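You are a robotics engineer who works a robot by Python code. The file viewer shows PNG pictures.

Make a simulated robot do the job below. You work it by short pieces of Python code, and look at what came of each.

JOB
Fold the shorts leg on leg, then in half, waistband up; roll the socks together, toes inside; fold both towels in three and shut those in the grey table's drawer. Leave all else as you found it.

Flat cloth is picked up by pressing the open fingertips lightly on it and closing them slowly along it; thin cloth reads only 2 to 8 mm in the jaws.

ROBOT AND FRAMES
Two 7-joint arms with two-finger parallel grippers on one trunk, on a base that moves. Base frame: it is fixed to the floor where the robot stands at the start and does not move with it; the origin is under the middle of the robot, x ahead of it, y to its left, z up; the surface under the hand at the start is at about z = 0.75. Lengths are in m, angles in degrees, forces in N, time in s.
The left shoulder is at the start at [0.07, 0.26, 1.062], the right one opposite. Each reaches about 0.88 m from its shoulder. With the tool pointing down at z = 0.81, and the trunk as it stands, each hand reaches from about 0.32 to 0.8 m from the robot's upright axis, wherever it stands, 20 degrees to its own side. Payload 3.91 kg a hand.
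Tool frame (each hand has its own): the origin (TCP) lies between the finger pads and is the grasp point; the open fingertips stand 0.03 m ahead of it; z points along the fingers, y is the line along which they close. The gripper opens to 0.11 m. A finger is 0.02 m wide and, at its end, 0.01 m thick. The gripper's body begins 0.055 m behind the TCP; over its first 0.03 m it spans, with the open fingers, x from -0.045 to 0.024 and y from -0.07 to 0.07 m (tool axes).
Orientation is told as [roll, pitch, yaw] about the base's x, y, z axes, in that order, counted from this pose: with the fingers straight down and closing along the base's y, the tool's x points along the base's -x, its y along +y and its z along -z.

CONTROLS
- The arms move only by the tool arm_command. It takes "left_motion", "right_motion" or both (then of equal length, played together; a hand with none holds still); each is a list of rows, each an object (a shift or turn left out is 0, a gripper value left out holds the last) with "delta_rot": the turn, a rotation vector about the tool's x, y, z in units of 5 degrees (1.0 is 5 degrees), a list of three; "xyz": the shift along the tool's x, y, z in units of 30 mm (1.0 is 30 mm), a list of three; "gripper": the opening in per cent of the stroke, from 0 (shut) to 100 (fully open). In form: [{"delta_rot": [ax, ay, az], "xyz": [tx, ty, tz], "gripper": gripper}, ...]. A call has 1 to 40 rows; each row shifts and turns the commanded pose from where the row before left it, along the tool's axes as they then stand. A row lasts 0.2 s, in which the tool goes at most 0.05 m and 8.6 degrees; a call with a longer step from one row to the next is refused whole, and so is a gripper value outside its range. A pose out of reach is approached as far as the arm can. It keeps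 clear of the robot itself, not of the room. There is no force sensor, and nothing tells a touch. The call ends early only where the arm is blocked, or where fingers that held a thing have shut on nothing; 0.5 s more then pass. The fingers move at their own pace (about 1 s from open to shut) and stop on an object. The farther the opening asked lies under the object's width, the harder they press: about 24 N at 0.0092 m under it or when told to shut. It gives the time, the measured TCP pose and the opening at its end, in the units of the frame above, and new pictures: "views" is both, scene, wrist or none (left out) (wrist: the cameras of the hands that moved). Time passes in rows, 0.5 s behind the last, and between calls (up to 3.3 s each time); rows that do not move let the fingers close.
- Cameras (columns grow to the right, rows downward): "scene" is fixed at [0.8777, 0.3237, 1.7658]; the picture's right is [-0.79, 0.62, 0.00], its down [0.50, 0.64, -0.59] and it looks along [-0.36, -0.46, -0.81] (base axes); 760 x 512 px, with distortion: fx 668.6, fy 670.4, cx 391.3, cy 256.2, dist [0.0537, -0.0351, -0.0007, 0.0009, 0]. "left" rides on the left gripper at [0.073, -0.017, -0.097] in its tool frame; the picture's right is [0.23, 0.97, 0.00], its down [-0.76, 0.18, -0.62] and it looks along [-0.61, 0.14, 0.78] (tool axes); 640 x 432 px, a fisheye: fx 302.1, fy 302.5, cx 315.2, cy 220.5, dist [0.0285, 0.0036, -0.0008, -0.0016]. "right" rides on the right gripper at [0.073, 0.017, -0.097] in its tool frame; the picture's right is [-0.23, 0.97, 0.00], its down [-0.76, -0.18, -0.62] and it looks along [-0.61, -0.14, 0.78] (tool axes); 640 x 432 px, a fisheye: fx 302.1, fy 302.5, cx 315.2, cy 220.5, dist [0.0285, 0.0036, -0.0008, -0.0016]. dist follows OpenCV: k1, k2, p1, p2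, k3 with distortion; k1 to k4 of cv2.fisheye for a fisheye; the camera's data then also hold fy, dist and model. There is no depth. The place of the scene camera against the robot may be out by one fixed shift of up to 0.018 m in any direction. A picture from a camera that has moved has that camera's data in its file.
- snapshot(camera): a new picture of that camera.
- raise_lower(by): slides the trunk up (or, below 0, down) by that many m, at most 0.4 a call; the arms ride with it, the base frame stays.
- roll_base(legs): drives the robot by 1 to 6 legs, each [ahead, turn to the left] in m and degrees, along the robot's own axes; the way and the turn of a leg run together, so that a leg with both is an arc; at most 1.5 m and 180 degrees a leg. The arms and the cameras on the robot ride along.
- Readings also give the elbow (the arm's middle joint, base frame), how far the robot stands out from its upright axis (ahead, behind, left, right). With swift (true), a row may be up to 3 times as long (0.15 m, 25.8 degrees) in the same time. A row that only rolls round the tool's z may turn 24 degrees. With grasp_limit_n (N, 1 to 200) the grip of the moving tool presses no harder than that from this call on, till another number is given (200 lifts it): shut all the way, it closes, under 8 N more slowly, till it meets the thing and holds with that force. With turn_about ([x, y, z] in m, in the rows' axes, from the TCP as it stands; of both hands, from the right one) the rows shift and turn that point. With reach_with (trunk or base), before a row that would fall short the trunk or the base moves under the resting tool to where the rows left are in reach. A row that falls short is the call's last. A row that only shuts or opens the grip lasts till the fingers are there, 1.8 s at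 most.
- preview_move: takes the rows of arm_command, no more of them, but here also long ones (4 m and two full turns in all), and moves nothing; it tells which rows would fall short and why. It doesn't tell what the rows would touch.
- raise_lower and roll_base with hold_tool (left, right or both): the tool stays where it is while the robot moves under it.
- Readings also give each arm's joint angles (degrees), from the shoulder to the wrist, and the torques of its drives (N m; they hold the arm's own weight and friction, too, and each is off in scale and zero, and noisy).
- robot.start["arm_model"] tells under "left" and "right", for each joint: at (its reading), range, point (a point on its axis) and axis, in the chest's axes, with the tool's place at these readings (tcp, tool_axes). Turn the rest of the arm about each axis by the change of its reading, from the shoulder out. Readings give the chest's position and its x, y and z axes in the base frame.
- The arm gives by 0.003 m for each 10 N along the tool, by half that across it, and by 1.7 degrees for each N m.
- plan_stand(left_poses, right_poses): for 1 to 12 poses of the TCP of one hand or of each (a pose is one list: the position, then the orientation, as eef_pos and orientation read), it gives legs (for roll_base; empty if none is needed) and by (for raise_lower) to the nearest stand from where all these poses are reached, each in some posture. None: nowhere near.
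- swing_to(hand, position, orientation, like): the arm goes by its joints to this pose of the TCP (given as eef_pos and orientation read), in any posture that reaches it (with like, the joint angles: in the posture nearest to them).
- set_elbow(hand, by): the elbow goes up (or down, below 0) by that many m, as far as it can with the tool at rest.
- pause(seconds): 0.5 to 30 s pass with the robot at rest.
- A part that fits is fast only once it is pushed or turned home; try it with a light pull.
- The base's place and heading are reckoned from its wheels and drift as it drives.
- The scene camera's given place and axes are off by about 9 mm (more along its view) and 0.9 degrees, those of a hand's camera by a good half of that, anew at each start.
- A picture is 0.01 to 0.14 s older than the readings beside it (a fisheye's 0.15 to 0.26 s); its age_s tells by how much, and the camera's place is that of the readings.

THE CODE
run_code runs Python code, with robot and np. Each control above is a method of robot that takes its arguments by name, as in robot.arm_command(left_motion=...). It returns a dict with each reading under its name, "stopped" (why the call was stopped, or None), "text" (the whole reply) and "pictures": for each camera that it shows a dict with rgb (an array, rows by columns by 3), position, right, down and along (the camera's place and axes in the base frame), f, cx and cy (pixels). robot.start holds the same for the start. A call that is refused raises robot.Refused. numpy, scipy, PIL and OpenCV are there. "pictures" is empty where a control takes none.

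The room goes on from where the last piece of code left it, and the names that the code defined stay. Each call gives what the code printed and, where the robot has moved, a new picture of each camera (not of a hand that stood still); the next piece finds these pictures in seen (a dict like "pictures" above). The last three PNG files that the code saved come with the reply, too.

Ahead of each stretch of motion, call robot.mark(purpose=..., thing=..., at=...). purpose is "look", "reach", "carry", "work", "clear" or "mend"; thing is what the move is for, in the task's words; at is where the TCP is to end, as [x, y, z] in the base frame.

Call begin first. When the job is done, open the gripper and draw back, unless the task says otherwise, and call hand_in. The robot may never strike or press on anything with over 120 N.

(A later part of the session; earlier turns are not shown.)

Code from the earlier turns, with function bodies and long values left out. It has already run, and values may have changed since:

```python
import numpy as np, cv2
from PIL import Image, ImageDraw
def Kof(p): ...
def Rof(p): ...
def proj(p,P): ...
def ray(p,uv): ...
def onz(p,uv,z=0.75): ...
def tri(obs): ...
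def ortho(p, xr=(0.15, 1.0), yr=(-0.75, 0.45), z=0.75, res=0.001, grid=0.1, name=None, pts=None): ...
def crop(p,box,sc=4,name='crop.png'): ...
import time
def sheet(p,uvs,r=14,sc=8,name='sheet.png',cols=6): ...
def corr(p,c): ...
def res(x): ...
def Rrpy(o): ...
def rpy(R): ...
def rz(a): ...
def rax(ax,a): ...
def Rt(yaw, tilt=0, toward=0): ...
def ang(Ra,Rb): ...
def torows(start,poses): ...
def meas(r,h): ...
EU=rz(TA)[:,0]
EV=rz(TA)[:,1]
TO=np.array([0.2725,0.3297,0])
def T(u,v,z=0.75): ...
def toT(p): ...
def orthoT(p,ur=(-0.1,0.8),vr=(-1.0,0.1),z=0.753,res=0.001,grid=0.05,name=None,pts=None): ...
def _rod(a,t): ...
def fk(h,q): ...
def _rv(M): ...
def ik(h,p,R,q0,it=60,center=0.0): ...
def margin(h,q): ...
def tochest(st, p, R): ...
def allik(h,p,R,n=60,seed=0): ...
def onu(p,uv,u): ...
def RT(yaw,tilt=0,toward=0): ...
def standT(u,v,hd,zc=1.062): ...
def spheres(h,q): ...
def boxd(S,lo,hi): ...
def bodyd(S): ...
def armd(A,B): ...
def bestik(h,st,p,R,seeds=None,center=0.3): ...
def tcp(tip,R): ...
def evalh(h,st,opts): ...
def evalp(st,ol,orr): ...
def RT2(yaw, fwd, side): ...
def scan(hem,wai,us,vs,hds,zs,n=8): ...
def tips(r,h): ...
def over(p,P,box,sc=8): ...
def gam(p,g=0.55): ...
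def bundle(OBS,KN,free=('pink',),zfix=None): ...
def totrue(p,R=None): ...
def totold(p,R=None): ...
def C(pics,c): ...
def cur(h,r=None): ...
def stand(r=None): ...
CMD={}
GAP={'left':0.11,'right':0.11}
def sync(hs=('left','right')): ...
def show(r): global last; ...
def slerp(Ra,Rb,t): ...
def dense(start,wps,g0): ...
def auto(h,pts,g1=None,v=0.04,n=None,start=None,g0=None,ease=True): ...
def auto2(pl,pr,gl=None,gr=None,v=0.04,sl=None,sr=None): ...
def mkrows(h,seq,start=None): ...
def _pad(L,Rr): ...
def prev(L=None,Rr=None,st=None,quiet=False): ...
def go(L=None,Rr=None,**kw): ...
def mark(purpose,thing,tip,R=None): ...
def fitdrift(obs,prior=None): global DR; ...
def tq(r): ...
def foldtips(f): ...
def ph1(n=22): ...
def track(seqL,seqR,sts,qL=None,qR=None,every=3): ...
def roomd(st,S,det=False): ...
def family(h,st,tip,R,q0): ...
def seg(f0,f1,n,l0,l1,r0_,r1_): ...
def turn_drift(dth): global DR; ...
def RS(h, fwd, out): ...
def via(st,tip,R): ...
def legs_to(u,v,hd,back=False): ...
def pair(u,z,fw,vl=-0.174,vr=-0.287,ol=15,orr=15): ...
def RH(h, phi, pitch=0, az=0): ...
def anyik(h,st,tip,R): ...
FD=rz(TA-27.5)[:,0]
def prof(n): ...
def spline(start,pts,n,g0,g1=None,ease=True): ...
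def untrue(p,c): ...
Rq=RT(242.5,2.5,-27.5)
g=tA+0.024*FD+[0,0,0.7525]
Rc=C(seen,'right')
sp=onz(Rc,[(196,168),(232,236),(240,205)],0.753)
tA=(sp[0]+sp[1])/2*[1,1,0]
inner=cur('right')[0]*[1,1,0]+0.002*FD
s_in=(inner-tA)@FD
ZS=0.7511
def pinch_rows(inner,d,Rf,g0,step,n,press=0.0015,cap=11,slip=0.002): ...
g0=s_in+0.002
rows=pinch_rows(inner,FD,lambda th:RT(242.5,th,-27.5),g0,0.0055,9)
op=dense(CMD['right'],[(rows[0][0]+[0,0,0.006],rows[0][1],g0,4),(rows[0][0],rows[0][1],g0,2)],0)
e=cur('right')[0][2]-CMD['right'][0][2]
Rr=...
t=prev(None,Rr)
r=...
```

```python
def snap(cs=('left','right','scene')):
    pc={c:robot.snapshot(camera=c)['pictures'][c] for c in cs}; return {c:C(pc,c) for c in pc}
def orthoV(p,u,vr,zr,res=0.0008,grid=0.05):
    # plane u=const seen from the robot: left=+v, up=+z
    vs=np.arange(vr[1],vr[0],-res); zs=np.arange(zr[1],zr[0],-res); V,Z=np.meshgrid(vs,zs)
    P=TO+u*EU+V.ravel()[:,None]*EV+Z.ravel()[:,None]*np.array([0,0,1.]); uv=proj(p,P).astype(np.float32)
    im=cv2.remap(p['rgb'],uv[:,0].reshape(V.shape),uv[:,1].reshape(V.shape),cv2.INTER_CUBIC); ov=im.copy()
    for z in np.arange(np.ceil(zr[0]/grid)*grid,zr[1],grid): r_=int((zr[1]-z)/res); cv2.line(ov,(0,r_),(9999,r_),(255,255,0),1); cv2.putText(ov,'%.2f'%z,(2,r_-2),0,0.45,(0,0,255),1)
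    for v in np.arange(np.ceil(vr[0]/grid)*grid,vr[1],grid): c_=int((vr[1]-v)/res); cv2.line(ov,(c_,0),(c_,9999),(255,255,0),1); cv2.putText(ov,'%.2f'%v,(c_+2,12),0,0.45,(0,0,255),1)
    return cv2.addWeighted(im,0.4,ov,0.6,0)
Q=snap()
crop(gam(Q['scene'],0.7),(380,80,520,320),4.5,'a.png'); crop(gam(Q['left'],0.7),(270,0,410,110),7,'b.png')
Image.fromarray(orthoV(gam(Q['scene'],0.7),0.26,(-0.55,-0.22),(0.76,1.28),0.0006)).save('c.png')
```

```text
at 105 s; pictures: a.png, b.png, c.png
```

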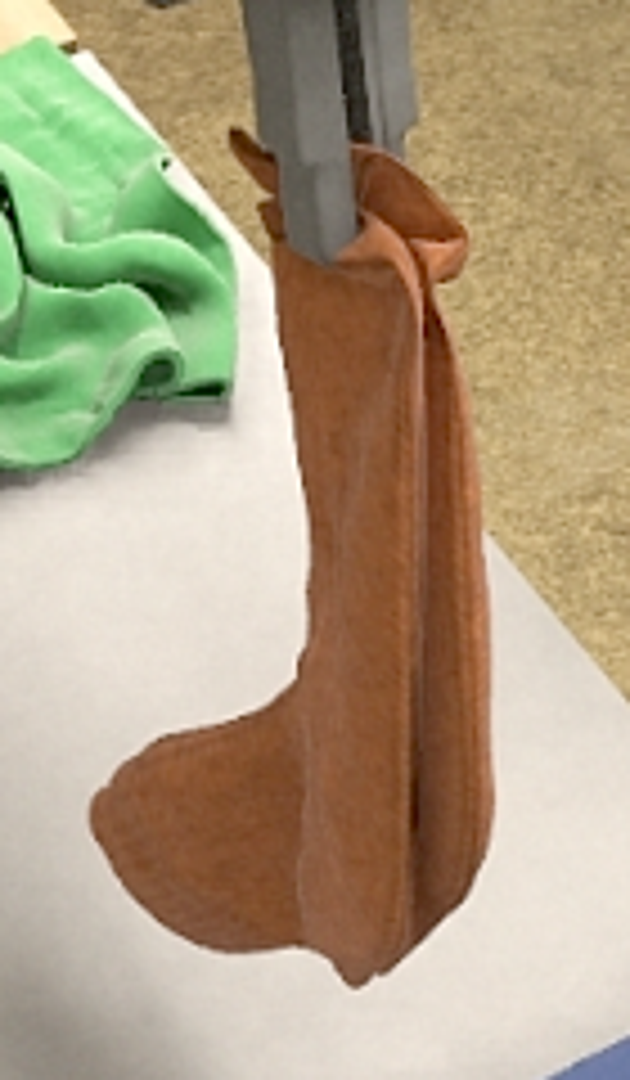

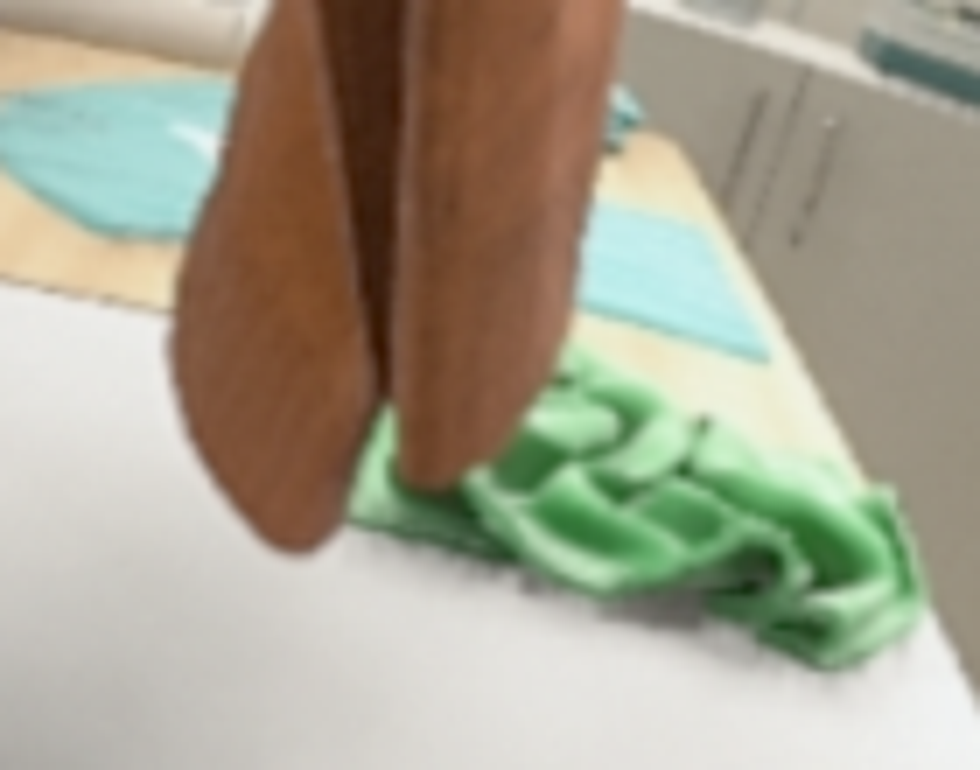

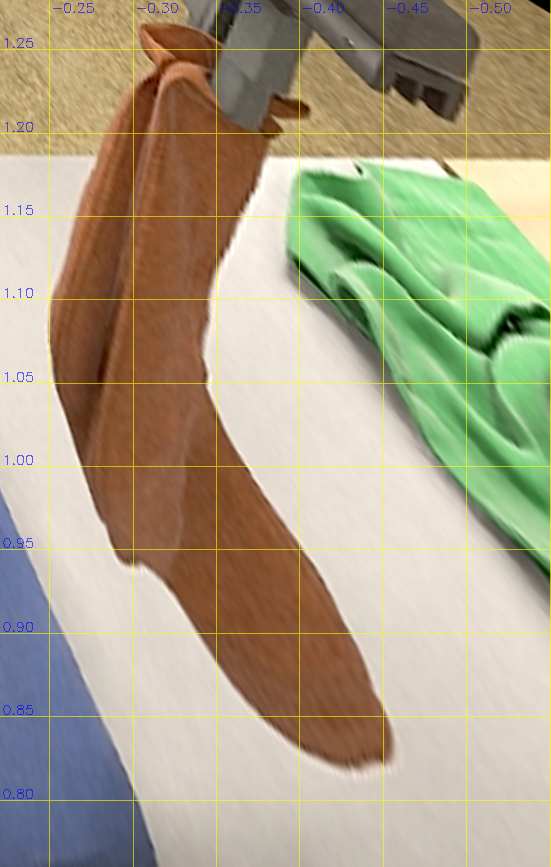

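```python
def onv(p,uv,v):
    r=ray(p,uv)[0]; o=p['position']; t=(v-toT(o)[1])/(r@EV); return toT(o+t*r)
for v in(-0.34,-0.37,-0.40,-0.43):
    print(v,[onv(Q['left'],uv,v).round(3).tolist() for uv in((312,78.5),(331,69.5),(294.5,48),(352,40))])
for uv in((402,258),(407,272),(418,286),(432,290.5),(446,289),(415,244),(444,231)):
    X,e=tri([(Q['left'],(312,78.5)),(Q['scene'],uv)]); print(uv,toT(X).round(3),e)
```

```text
-0.34 [[0.256, -0.34, 0.868], [0.238, -0.34, 0.884], [0.283, -0.34, 0.899], [0.225, -0.34, 0.924]]
-0.37 [[0.255, -0.37, 0.857], [0.235, -0.37, 0.874], [0.285, -0.37, 0.891], [0.222, -0.37, 0.918]]
-0.4 [[0.254, -0.4, 0.846], [0.233, -0.4, 0.865], [0.286, -0.4, 0.882], [0.218, -0.4, 0.912]]
-0.43 [[0.254, -0.43, 0.835], [0.231, -0.43, 0.855], [0.288, -0.43, 0.874], [0.215, -0.43, 0.906]]
(402, 258) [ 0.252 -0.463  0.823] [[0.9, -0.2], [-0.6, 0.5]]
(407, 272) [ 0.257 -0.43   0.833] [[-2.4, 0.4], [1.5, -1.4]]
(418, 286) [ 0.259 -0.39   0.847] [[-3.4, 0.6], [2.1, -1.9]]
(432, 290.5) [ 0.254 -0.364  0.86 ] [[1.0, -0.3], [-0.6, 0.5]]
(446, 289) [ 0.247 -0.347  0.87 ] [[8.5, -2.0], [-4.7, 4.5]]
(415, 244) [ 0.237 -0.467  0.83 ] [[11.0, -2.7], [-7.4, 7.3]]
(444, 231) [ 0.217 -0.439  0.855] [[27.8, -8.5], [-17.3, 18.8]]
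at 105 s; pictures: none, as the robot has not moved
```

```python
RLc=RH('left',0,-12); tipc=T(0.253,-0.403,0.915)
L=auto('left',[(tipc-0.13*RLc[:,2],RLc),(tipc-0.025*RLc[:,2],RLc)],0.11,v=0.04)
t=prev(L+[(tipc,RLc,0.11)]); track(L,None,[stand()]*len(L),every=4)
if 'short' not in t:
    mark('reach','socks',tipc,RLc); r=go(L); Q2=snap()
    crop(gam(Q2['scene'],0.7),(370,160,570,380),4.5,'a.png')
```

```text
preview: every row is in reach
0 hd 5 e 0.000 0.000 [  66.   55.  -92.  106.   -8.   40. -121.] [141.  26. -98.  97. -71.  51.  91.] arms 0.377 body 0.170 0.105 room 0.098 0.152
4 hd 5 e 0.000 0.000 [  52.   36.  -86.   98.    3.   38. -123.] [141.  26. -98.  97. -71.  51.  91.] arms 0.332 body 0.131 0.105 room 0.016 0.152
8 hd 5 e 0.000 0.000 [  54.   22.  -88.   96.    6.   27. -123.] [141.  26. -98.  97. -71.  51.  91.] arms 0.261 body 0.099 0.105 room 0.034 0.152
t 107.5 stopped None | standT [-0.204 -0.291  1.13 ] 5.4
  left tip [ 0.254 -0.379  0.909] err [ 0.5 -0.1 -0.3] 0.3 rpyT [179.  78. -91.] gap 0.1089 q [55, 22, -90, 96, 8, 28, -121]
  right tip [ 0.261 -0.35   1.215] err [ 1.  -0.3 -0. ] 0.1 rpyT [  0. -22.  90.] gap 0.0051 q [141, 26, -98, 97, -71, 51, 92]
at 108 s; pictures: scene, left, a.png
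```

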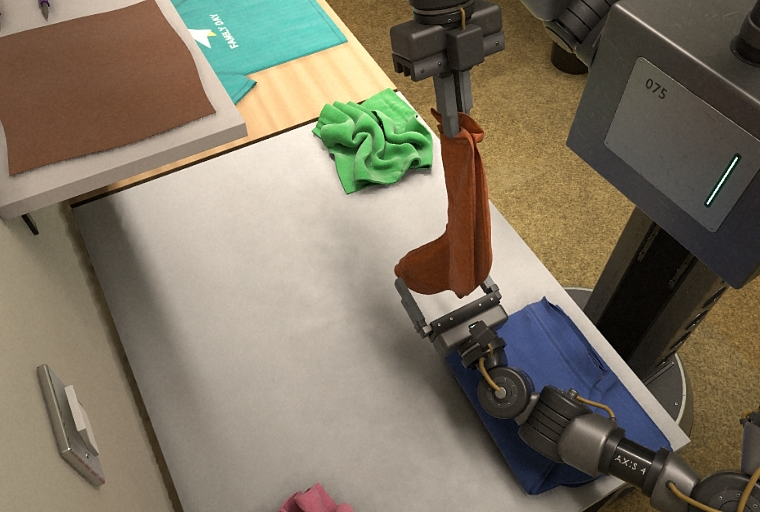

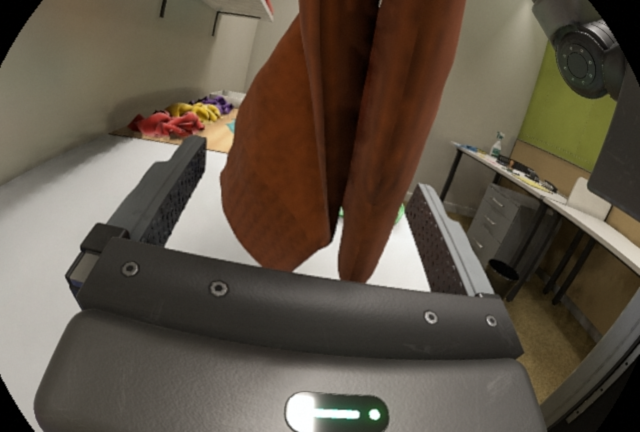

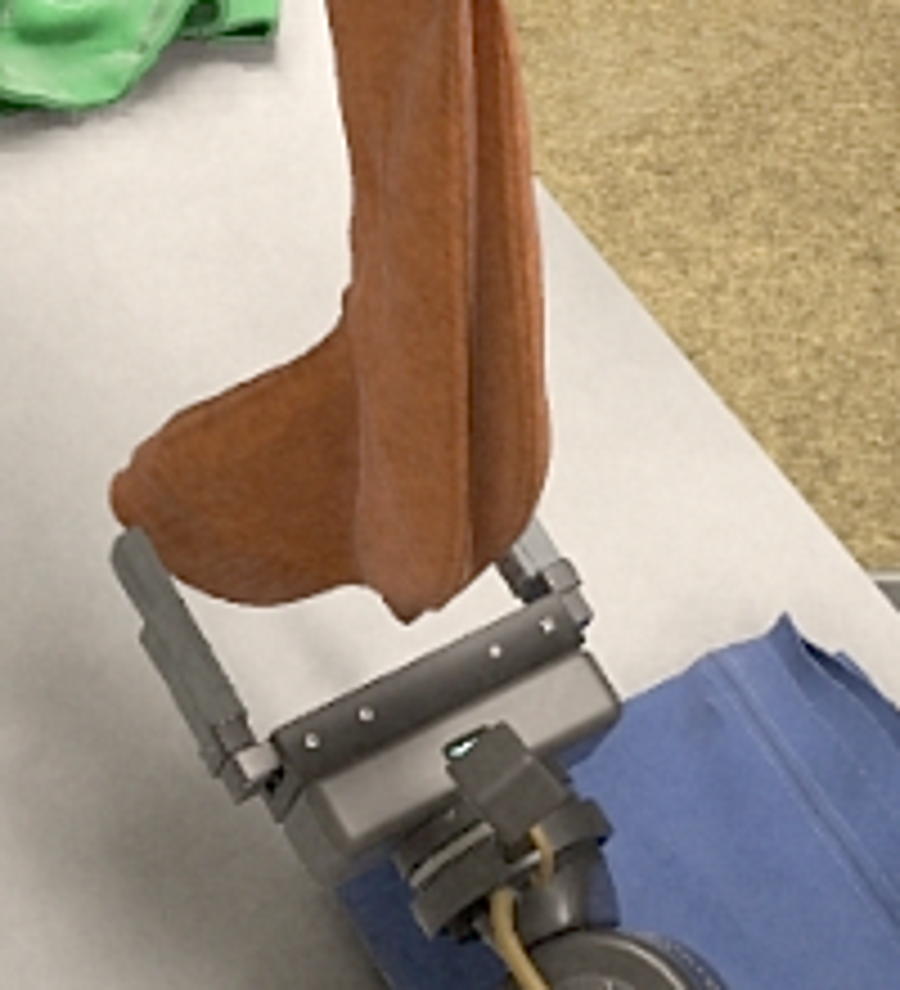

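```python
crop(gam(Q2['left'],0.6),(170,0,470,300),3.5,'a.png')
X,e=tri([(Q2['left'],(272.5,19)),(Q2['scene'],(247,136))]); print('shelf',toT(X),e)
for a in((222,180),(226,215),(245,250),(285,272),(332,240)):
    best=min(((np.abs(tri([(Q2['left'],a),(Q2['scene'],b)])[1]).sum(),b) for b in[(394.5,270),(396,264),(401,259),(399,278),(408,288),(418,293),(430,294.5),(440,292),(448,290),(420,243),(440,235)]))
    X,e=tri([(Q2['left'],a),(Q2['scene'],best[1])]); print(a,best,toT(X).round(3))
for a,b in(((285,272),(312,78.5)),((355,285),(331,69.5)),((222,180),(294.5,48))):
    X,e=tri([(Q2['left'],a),(Q['left'],b)]); print(toT(X).round(3),e)
```

```text
shelf [ 0.372 -0.683  1.014] [[-33.2, 3.9], [24.0, -17.2]]
(222, 180) (np.float64(2.8), (418, 293)) [ 0.293 -0.345  0.911]
(226, 215) (np.float64(3.5), (408, 288)) [ 0.293 -0.375  0.881]
(245, 250) (np.float64(1.8), (408, 288)) [ 0.281 -0.391  0.85 ]
(285, 272) (np.float64(0.1), (396, 264)) [ 0.244 -0.492  0.763]
(332, 240) (np.float64(1.4000000000000001), (448, 290)) [ 0.246 -0.333  0.901]
[ 0.256 -0.366  0.858] [[1.8, -0.2], [-0.8, 0.0]]
[ 0.238 -0.317  0.893] [[-4.4, 1.9], [1.5, -0.6]]
[ 0.289 -0.358  0.9  ] [[9.7, 14.8], [-3.5, -5.7]]
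at 108 s; pictures: a.png
```

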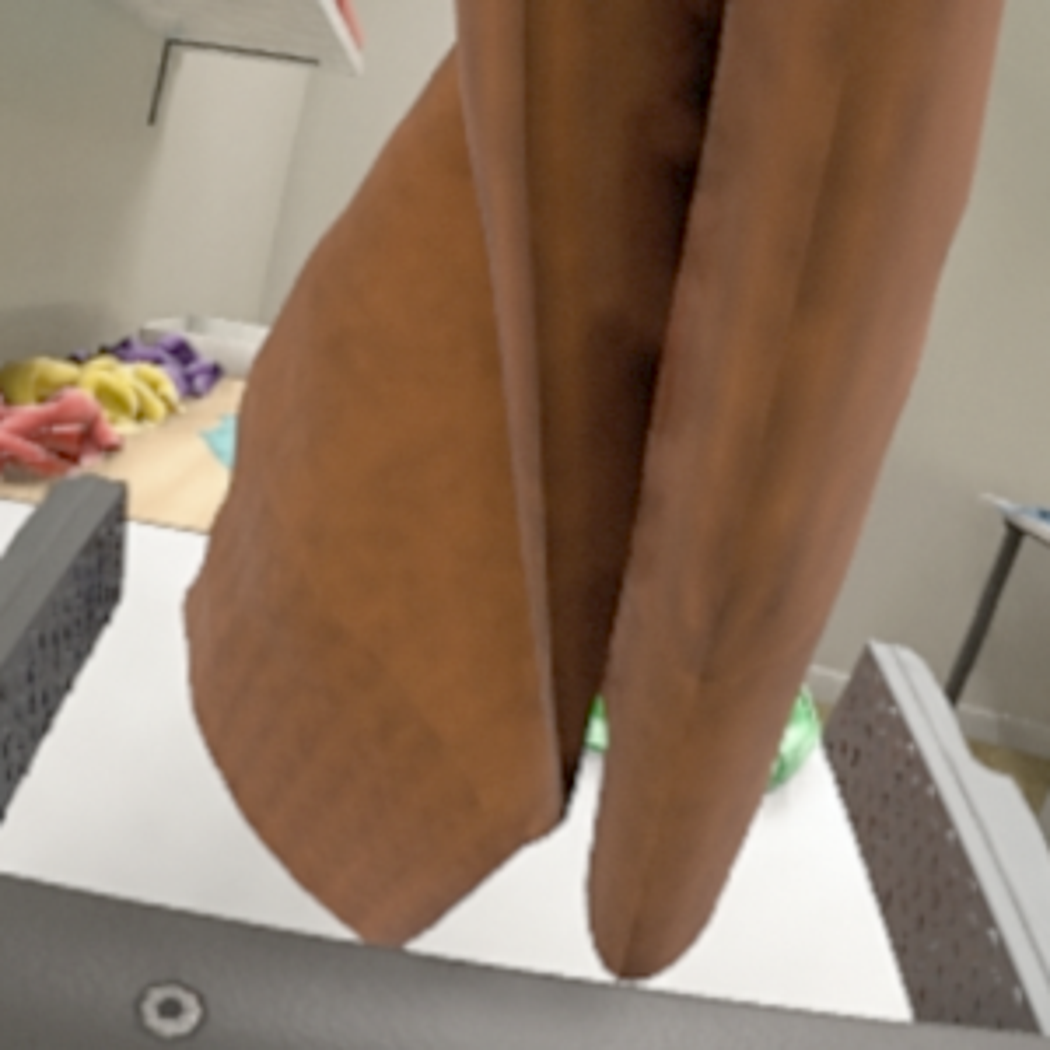

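```python
tipc=T(0.258,-0.405,0.915)
L=dense(CMD['left'],[(tipc,RLc,0.11,2),(None,None,0.0,6),(None,None,0,1)],0.11)
r=go(L); Q3=snap()
crop(gam(Q3['scene'],0.7),(370,160,570,380),4.5,'a.png')
Image.fromarray(orthoV(gam(Q3['scene'],0.7),0.26,(-0.55,-0.22),(0.76,1.28),0.0006)).save('c.png')
```

```text
t 111.2 stopped None | standT [-0.204 -0.291  1.13 ] 5.4
  left tip [ 0.258 -0.405  0.914] err [ 0.2 -0.2 -0.5] 0.3 rpyT [179.  78. -91.] gap 0.0044 q [56, 19, -90, 94, 8, 26, -121]
  right tip [ 0.261 -0.35   1.215] err [ 1.1 -0.1 -0. ] 0.1 rpyT [  0. -22.  90.] gap 0.0051 q [141, 26, -98, 97, -71, 51, 92]
at 111 s; pictures: scene, left, a.png, c.png
```

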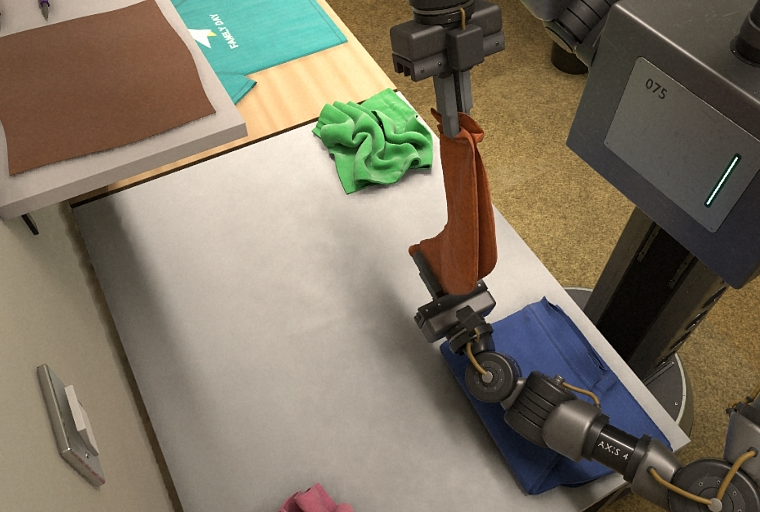

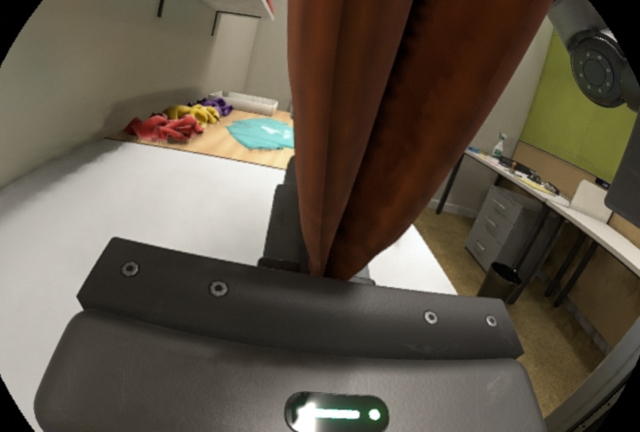

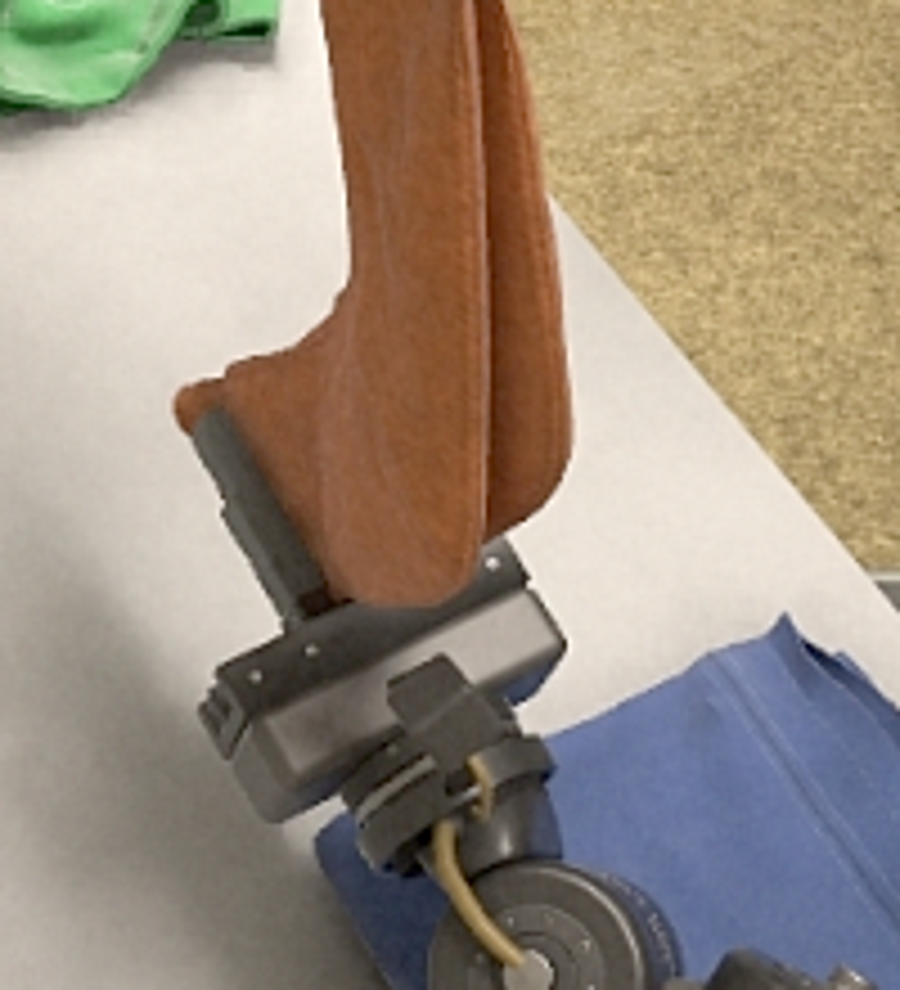

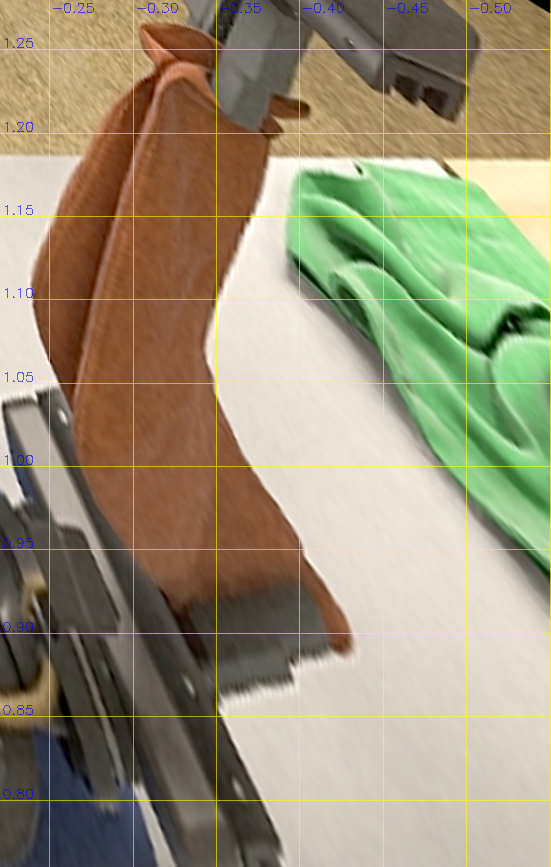

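```python
LA=[(T(0.31,-0.40,0.98),RH('left',-12,-8)),(T(0.34,-0.39,1.10),RH('left',-28,-3)),(T(0.30,-0.385,1.215),RH('left',-42,0))]
RA=[(T(0.185,-0.36,1.17),RS('right',0,24)),(T(0.145,-0.37,1.08),RS('right',-3,28)),(T(0.175,-0.385,1.01),RS('right',-8,34))]
L,Rr=auto2(LA,RA,v=0.035)
L2=dense(L[-1][:2],[(None,None,0,2)],0); R2=dense(Rr[-1][:2],[(None,None,0.04,2)],0)
Lb=auto('left',[(T(0.27,-0.38,1.265),RH('left',-48,0))],n=9,start=L[-1][:2],g0=0)
Rb=auto('right',[(T(0.20,-0.47,0.985),RH('right',180,45)),(T(0.27,-0.52,0.94),RH('right',180,22))],0.11,n=9,start=Rr[-1][:2],g0=0.04)
L=L+L2+Lb; Rr=Rr+R2+Rb
print(len(L),[round(np.linalg.norm(a[0]-b[0]),2) for a,b in zip(L,Rr)])
t=prev(L,Rr); track(L,Rr,[stand()]*len(L),every=3);
```

```text
23 [np.float64(0.29), np.float64(0.27), np.float64(0.24), np.float64(0.22), np.float64(0.2), np.float64(0.19), np.float64(0.19), np.float64(0.2), np.float64(0.21), np.float64(0.22), np.float64(0.23), np.float64(0.24), np.float64(0.24), np.float64(0.24), np.float64(0.24), np.float64(0.25), np.float64(0.26), np.float64(0.28), np.float64(0.29), np.float64(0.31), np.float64(0.33), np.float64(0.35), np.float64(0.35)]
preview: every row is in reach
0 hd 5 e 0.000 0.000 [  57.   18.  -90.   93.    7.   26. -121.] [ 143.   28. -100.  101.  -67.   51.   95.] arms 0.235 body 0.092 0.110 room 0.051 0.155
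3 hd 5 e 0.000 0.000 [  70.   18.  -90.   92.    5.   24. -123.] [138.  36. -89. 120. -64.  44. 111.] arms 0.163 body 0.098 0.129 room 0.138 0.193
6 hd 5 e 0.000 0.000 [  83.   19.  -90.   93.    3.   22. -123.] [129.  42. -83. 135. -58.  35. 123.] arms 0.129 body 0.105 0.115 room 0.138 0.218
9 hd 5 e 0.000 0.000 [  94.   21.  -88.   98.   -0.   19. -123.] [117.  47. -86. 140. -55.  26. 117.] arms 0.077 body 0.109 0.127 room 0.145 0.202
12 hd 5 e 0.000 0.000 [  99.   22.  -86.  101.   -2.   16. -123.] [110.  50. -87. 137. -55.  23. 110.] arms 0.093 body 0.111 0.149 room 0.161 0.181
15 hd 5 e 0.000 0.000 [  99.   23.  -86.  102.   -3.   16. -123.] [107.  59. -86. 139. -55.  23. 101.] arms 0.130 body 0.112 0.157 room 0.166 0.179
18 hd 5 e 0.000 0.000 [ 101.   23.  -84.  104.   -4.   15. -123.] [ 92.  76. -82. 133. -49.  26.  77.] arms 0.221 body 0.113 0.199 room 0.176 0.172
21 hd 5 e 0.000 0.000 [ 103.   24.  -83.  105.   -5.   14. -122.] [ 72.  78. -79. 116. -34.  39.  59.] arms 0.309 body 0.113 0.201 room 0.188 0.160
22 hd 5 e 0.000 0.000 [ 103.   24.  -83.  106.   -5.   14. -122.] [ 68.  77. -77. 113. -32.  41.  58.] arms 0.318 body 0.113 0.200 room 0.189 0.160
at 111 s; pictures: scene
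```

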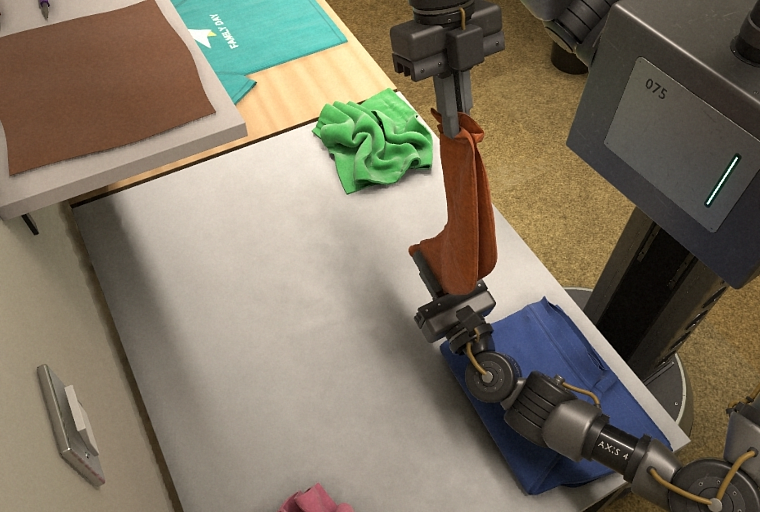

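```python
RA=[(T(0.19,-0.40,1.16),RS('right',0,24)),(T(0.155,-0.44,1.07),RS('right',-3,28)),(T(0.18,-0.44,1.0),RS('right',-8,34))]
L,Rr=auto2(LA,RA,v=0.035)
L2=dense(L[-1][:2],[(None,None,0,2)],0); R2=dense(Rr[-1][:2],[(None,None,0.04,2)],0)
Lb=auto('left',[(T(0.27,-0.38,1.265),RH('left',-48,0))],n=8,start=L[-1][:2],g0=0)
Rb=auto('right',[(T(0.205,-0.505,0.975),RH('right',180,42)),(T(0.26,-0.53,0.94),RH('right',180,22))],0.11,n=8,start=Rr[-1][:2],g0=0.04)
L=L+L2+Lb; Rr=Rr+R2+Rb
t=prev(L,Rr)
if 'short' not in t:
    mark('work','socks',*L[-1][:2]); r=go(L,Rr); Q4=snap()
    Image.fromarray(orthoV(gam(Q4['scene'],0.7),0.26,(-0.6,-0.22),(0.8,1.32),0.0006)).save('c.png')
```

```text
preview: every row is in reach
t 116.5 stopped None | standT [-0.204 -0.291  1.131] 5.4
  left tip [ 0.271 -0.381  1.265] err [ 1.2 -1.1 -0.3] 0.4 rpyT [-90.  42.   0.] gap 0.0044 q [102, 24, -80, 106, -8, 14, -123]
  right tip [ 0.26  -0.531  0.94 ] err [ 0.4 -0.8 -0. ] 0.3 rpyT [  1. -68.  90.] gap 0.1096 q [90, 79, -104, 114, -24, 42, 59]
at 117 s; pictures: scene, right, left, c.png
```

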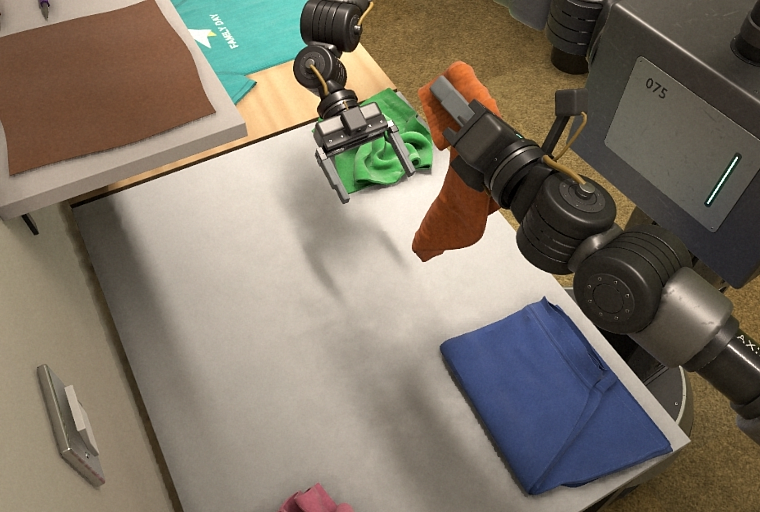

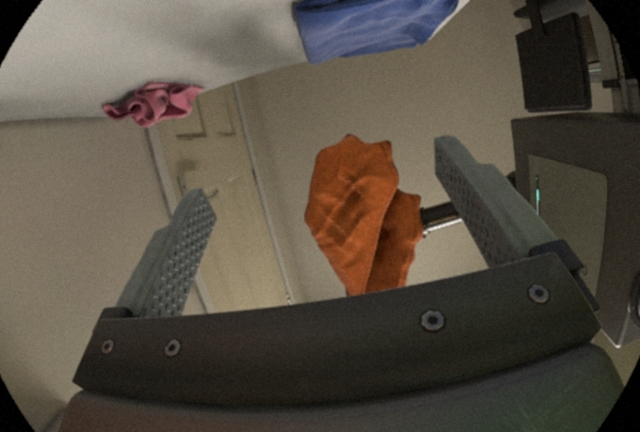

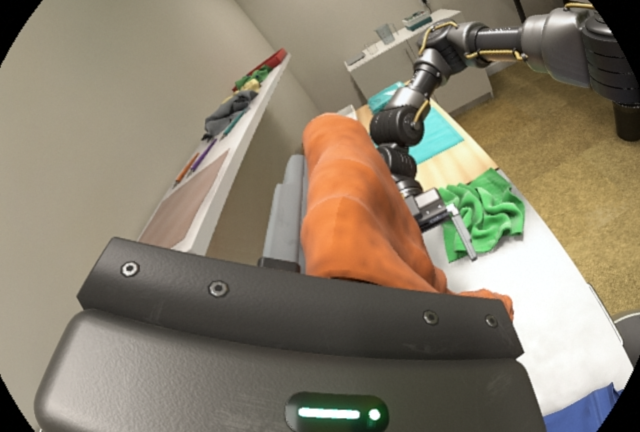

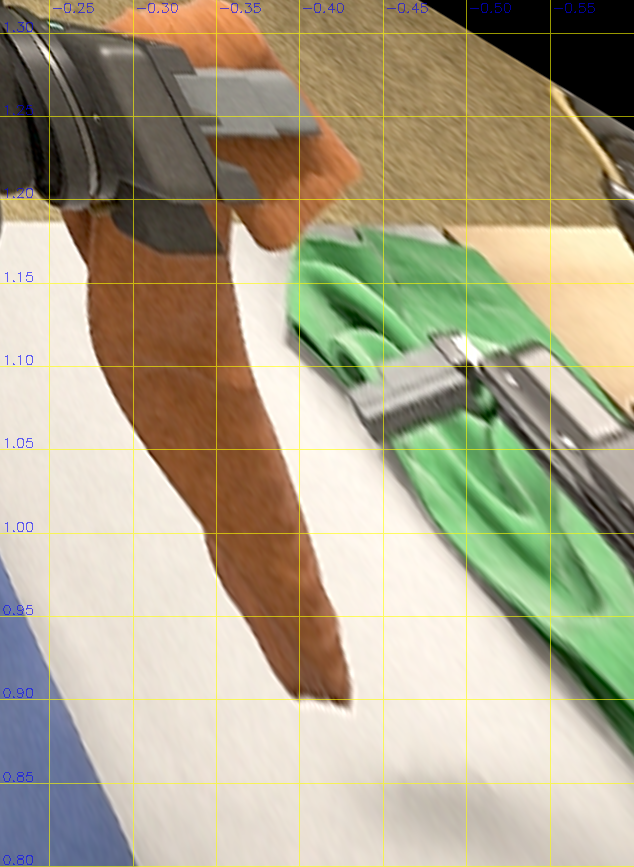

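```python
Q4=snap()
crop(gam(Q4['right'],0.55),(280,110,450,310),5,'a.png'); crop(gam(Q4['scene'],0.7),(395,50,535,280),4.5,'b.png'); crop(gam(Q4['left'],0.8),(260,90,540,350),4,'c.png');
```

```text
at 120 s; pictures: a.png, b.png, c.png
```

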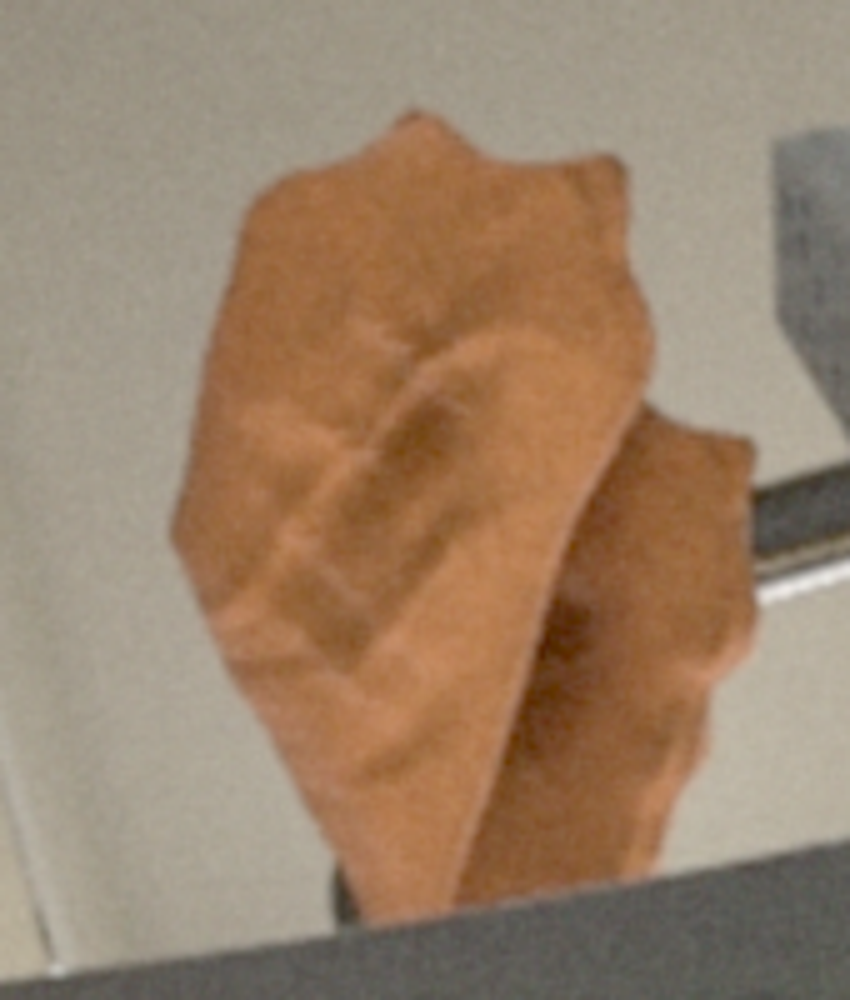

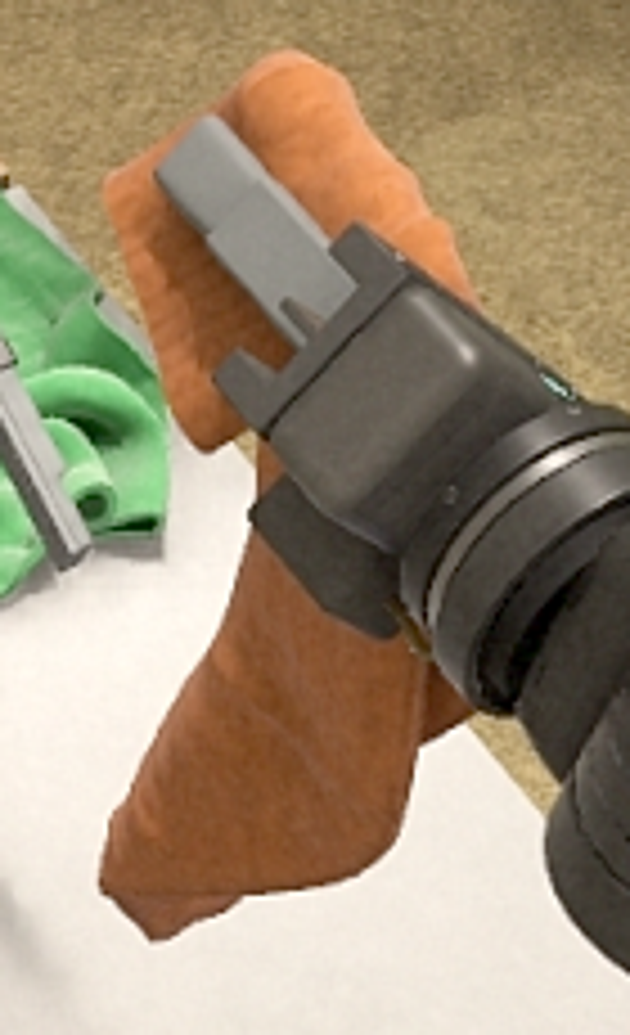

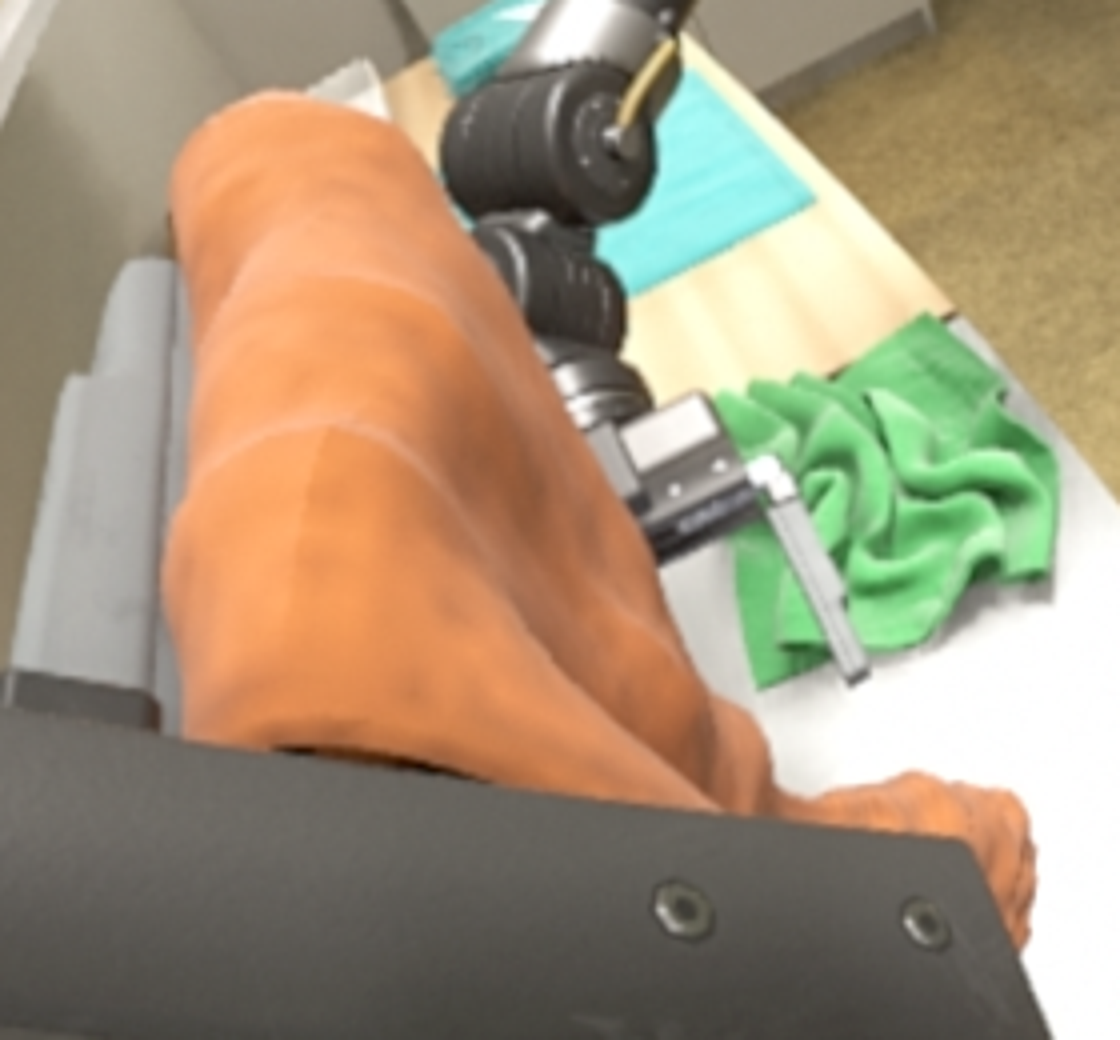

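```python
def omask(p):
    h=cv2.cvtColor(p['rgb'],cv2.COLOR_RGB2HSV); return (h[...,0]>3)&(h[...,0]<14)&(h[...,1]>150)&(h[...,2]>40)
Qa=snap(); time.sleep(0.4); Qb=snap()
for c in('right','scene'):
    print(c,[np.argwhere(omask(q[c])).mean(0).round(1) for q in(Q4,Qa,Qb)])
Q4=Qb
def epi(pa,uv,pb,im,box,sc,rng=(0.1,0.5),col=(0,255,255),lab=''):
    r_=ray(pa,uv)[0]; P=pa['position']+np.arange(*rng,0.02)[:,None]*r_
    for k,(q,X) in enumerate(zip(proj(pb,P),P)):
        c=(int((q[0]+0.5-box[0])*sc),int((q[1]+0.5-box[1])*sc)); cv2.circle(im,c,2,col,-1)
        if k%2==0: cv2.putText(im,'%.2f'%toT(X)[1],c,0,0.4,col,1)
box=(385,140,535,300); im=np.array(crop(gam(Q4['scene'],0.7),box,6,None))
for uv,col in(((363,132),(0,255,255)),((404,142),(255,0,255)),((330,151),(0,0,255)),((430,199),(255,255,0))): epi(Q4['right'],uv,Q4['scene'],im,box,6,(0.16,0.42),col)
Image.fromarray(im).save('b.png'); crop(gam(Q4['right'],0.55),(280,110,450,310),5,'a.png');
```

```text
right [array([214.1, 371.9]), array([214. , 369.2]), array([214.1, 369.2])]
scene [array([173.8, 454. ]), array([174.1, 453.6]), array([174.3, 453.6])]
at 124 s; pictures: b.png, a.png
```

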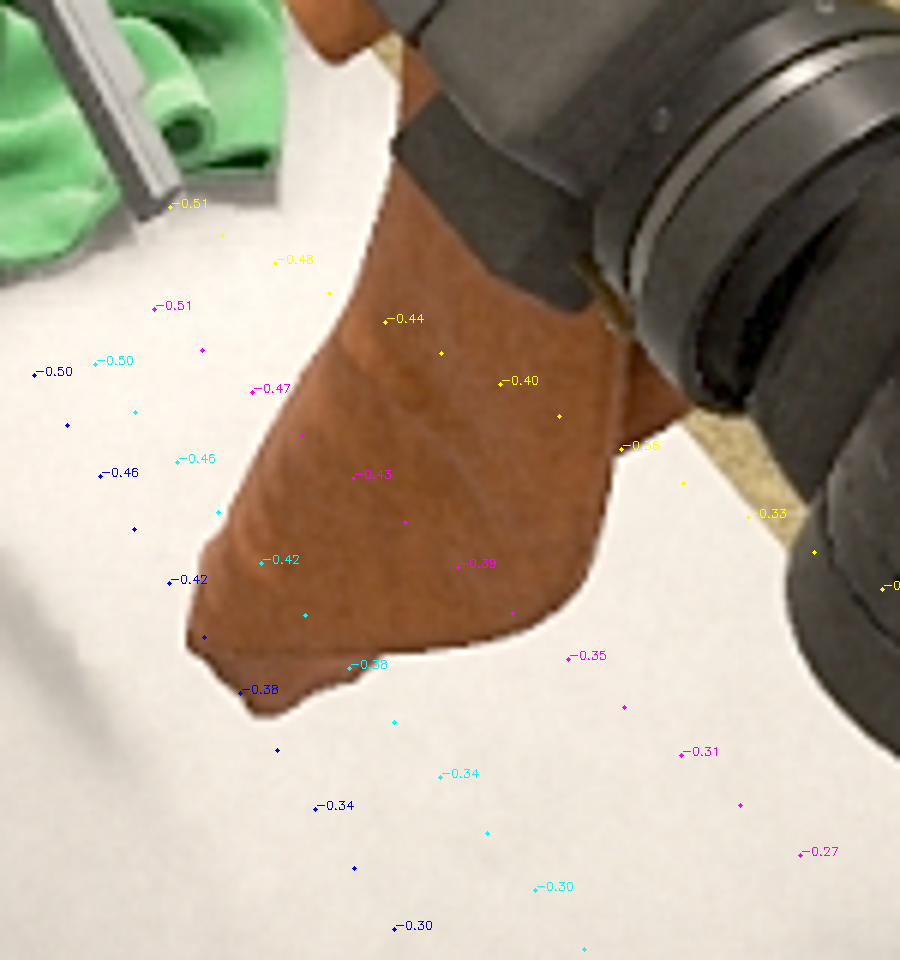

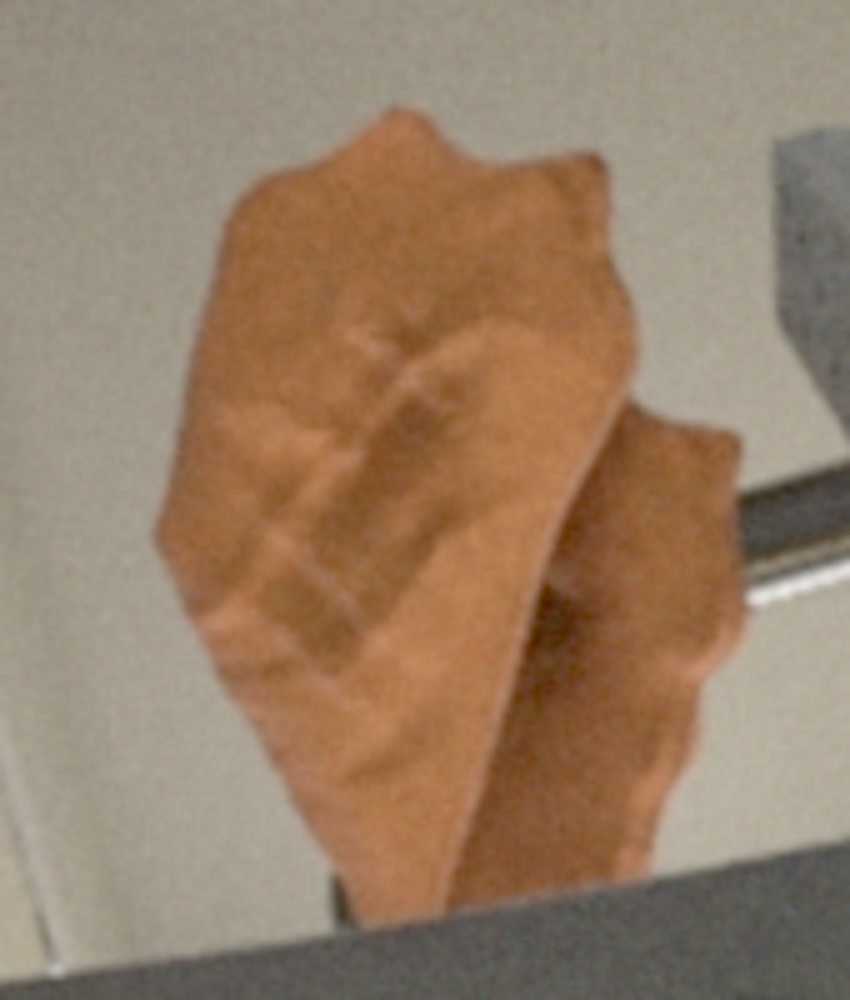

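```python
Rc=Q4['right']; print('cam',toT(Rc['position']))
for nm,uv in(('sp heel',(360,131.5)),('sp instep',(400.5,141)),('shoulder heel',(327,149)),('shoulder instep',(407,180)),('bulge',(311,218)),('2 instep',(428,197)),('2 heel?',(405,190)),('2 shoulder',(428,238))):
    print(nm,[onv(Rc,uv,v).round(3).tolist() for v in(-0.43,-0.40,-0.38,-0.36)])
crop(gam(Q4['left'],0.8),(260,90,540,350),4,'c.png');
```

```text
cam [ 0.243 -0.664  0.923]
sp heel [[0.232, -0.43, 0.925], [0.23, -0.4, 0.925], [0.229, -0.38, 0.926], [0.228, -0.36, 0.926]]
sp instep [[0.202, -0.43, 0.938], [0.197, -0.4, 0.94], [0.194, -0.38, 0.941], [0.19, -0.36, 0.943]]
shoulder heel [[0.259, -0.43, 0.933], [0.261, -0.4, 0.934], [0.263, -0.38, 0.935], [0.264, -0.36, 0.936]]
shoulder instep [[0.203, -0.43, 0.969], [0.197, -0.4, 0.975], [0.194, -0.38, 0.979], [0.191, -0.36, 0.983]]
bulge [[0.284, -0.43, 0.984], [0.289, -0.4, 0.992], [0.293, -0.38, 0.997], [0.296, -0.36, 1.003]]
2 instep [[0.188, -0.43, 0.986], [0.181, -0.4, 0.994], [0.176, -0.38, 0.999], [0.171, -0.36, 1.005]]
2 heel? [[0.206, -0.43, 0.977], [0.201, -0.4, 0.983], [0.197, -0.38, 0.988], [0.194, -0.36, 0.993]]
2 shoulder [[0.192, -0.43, 1.02], [0.185, -0.4, 1.033], [0.181, -0.38, 1.041], [0.177, -0.36, 1.05]]
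at 124 s; pictures: c.png
```

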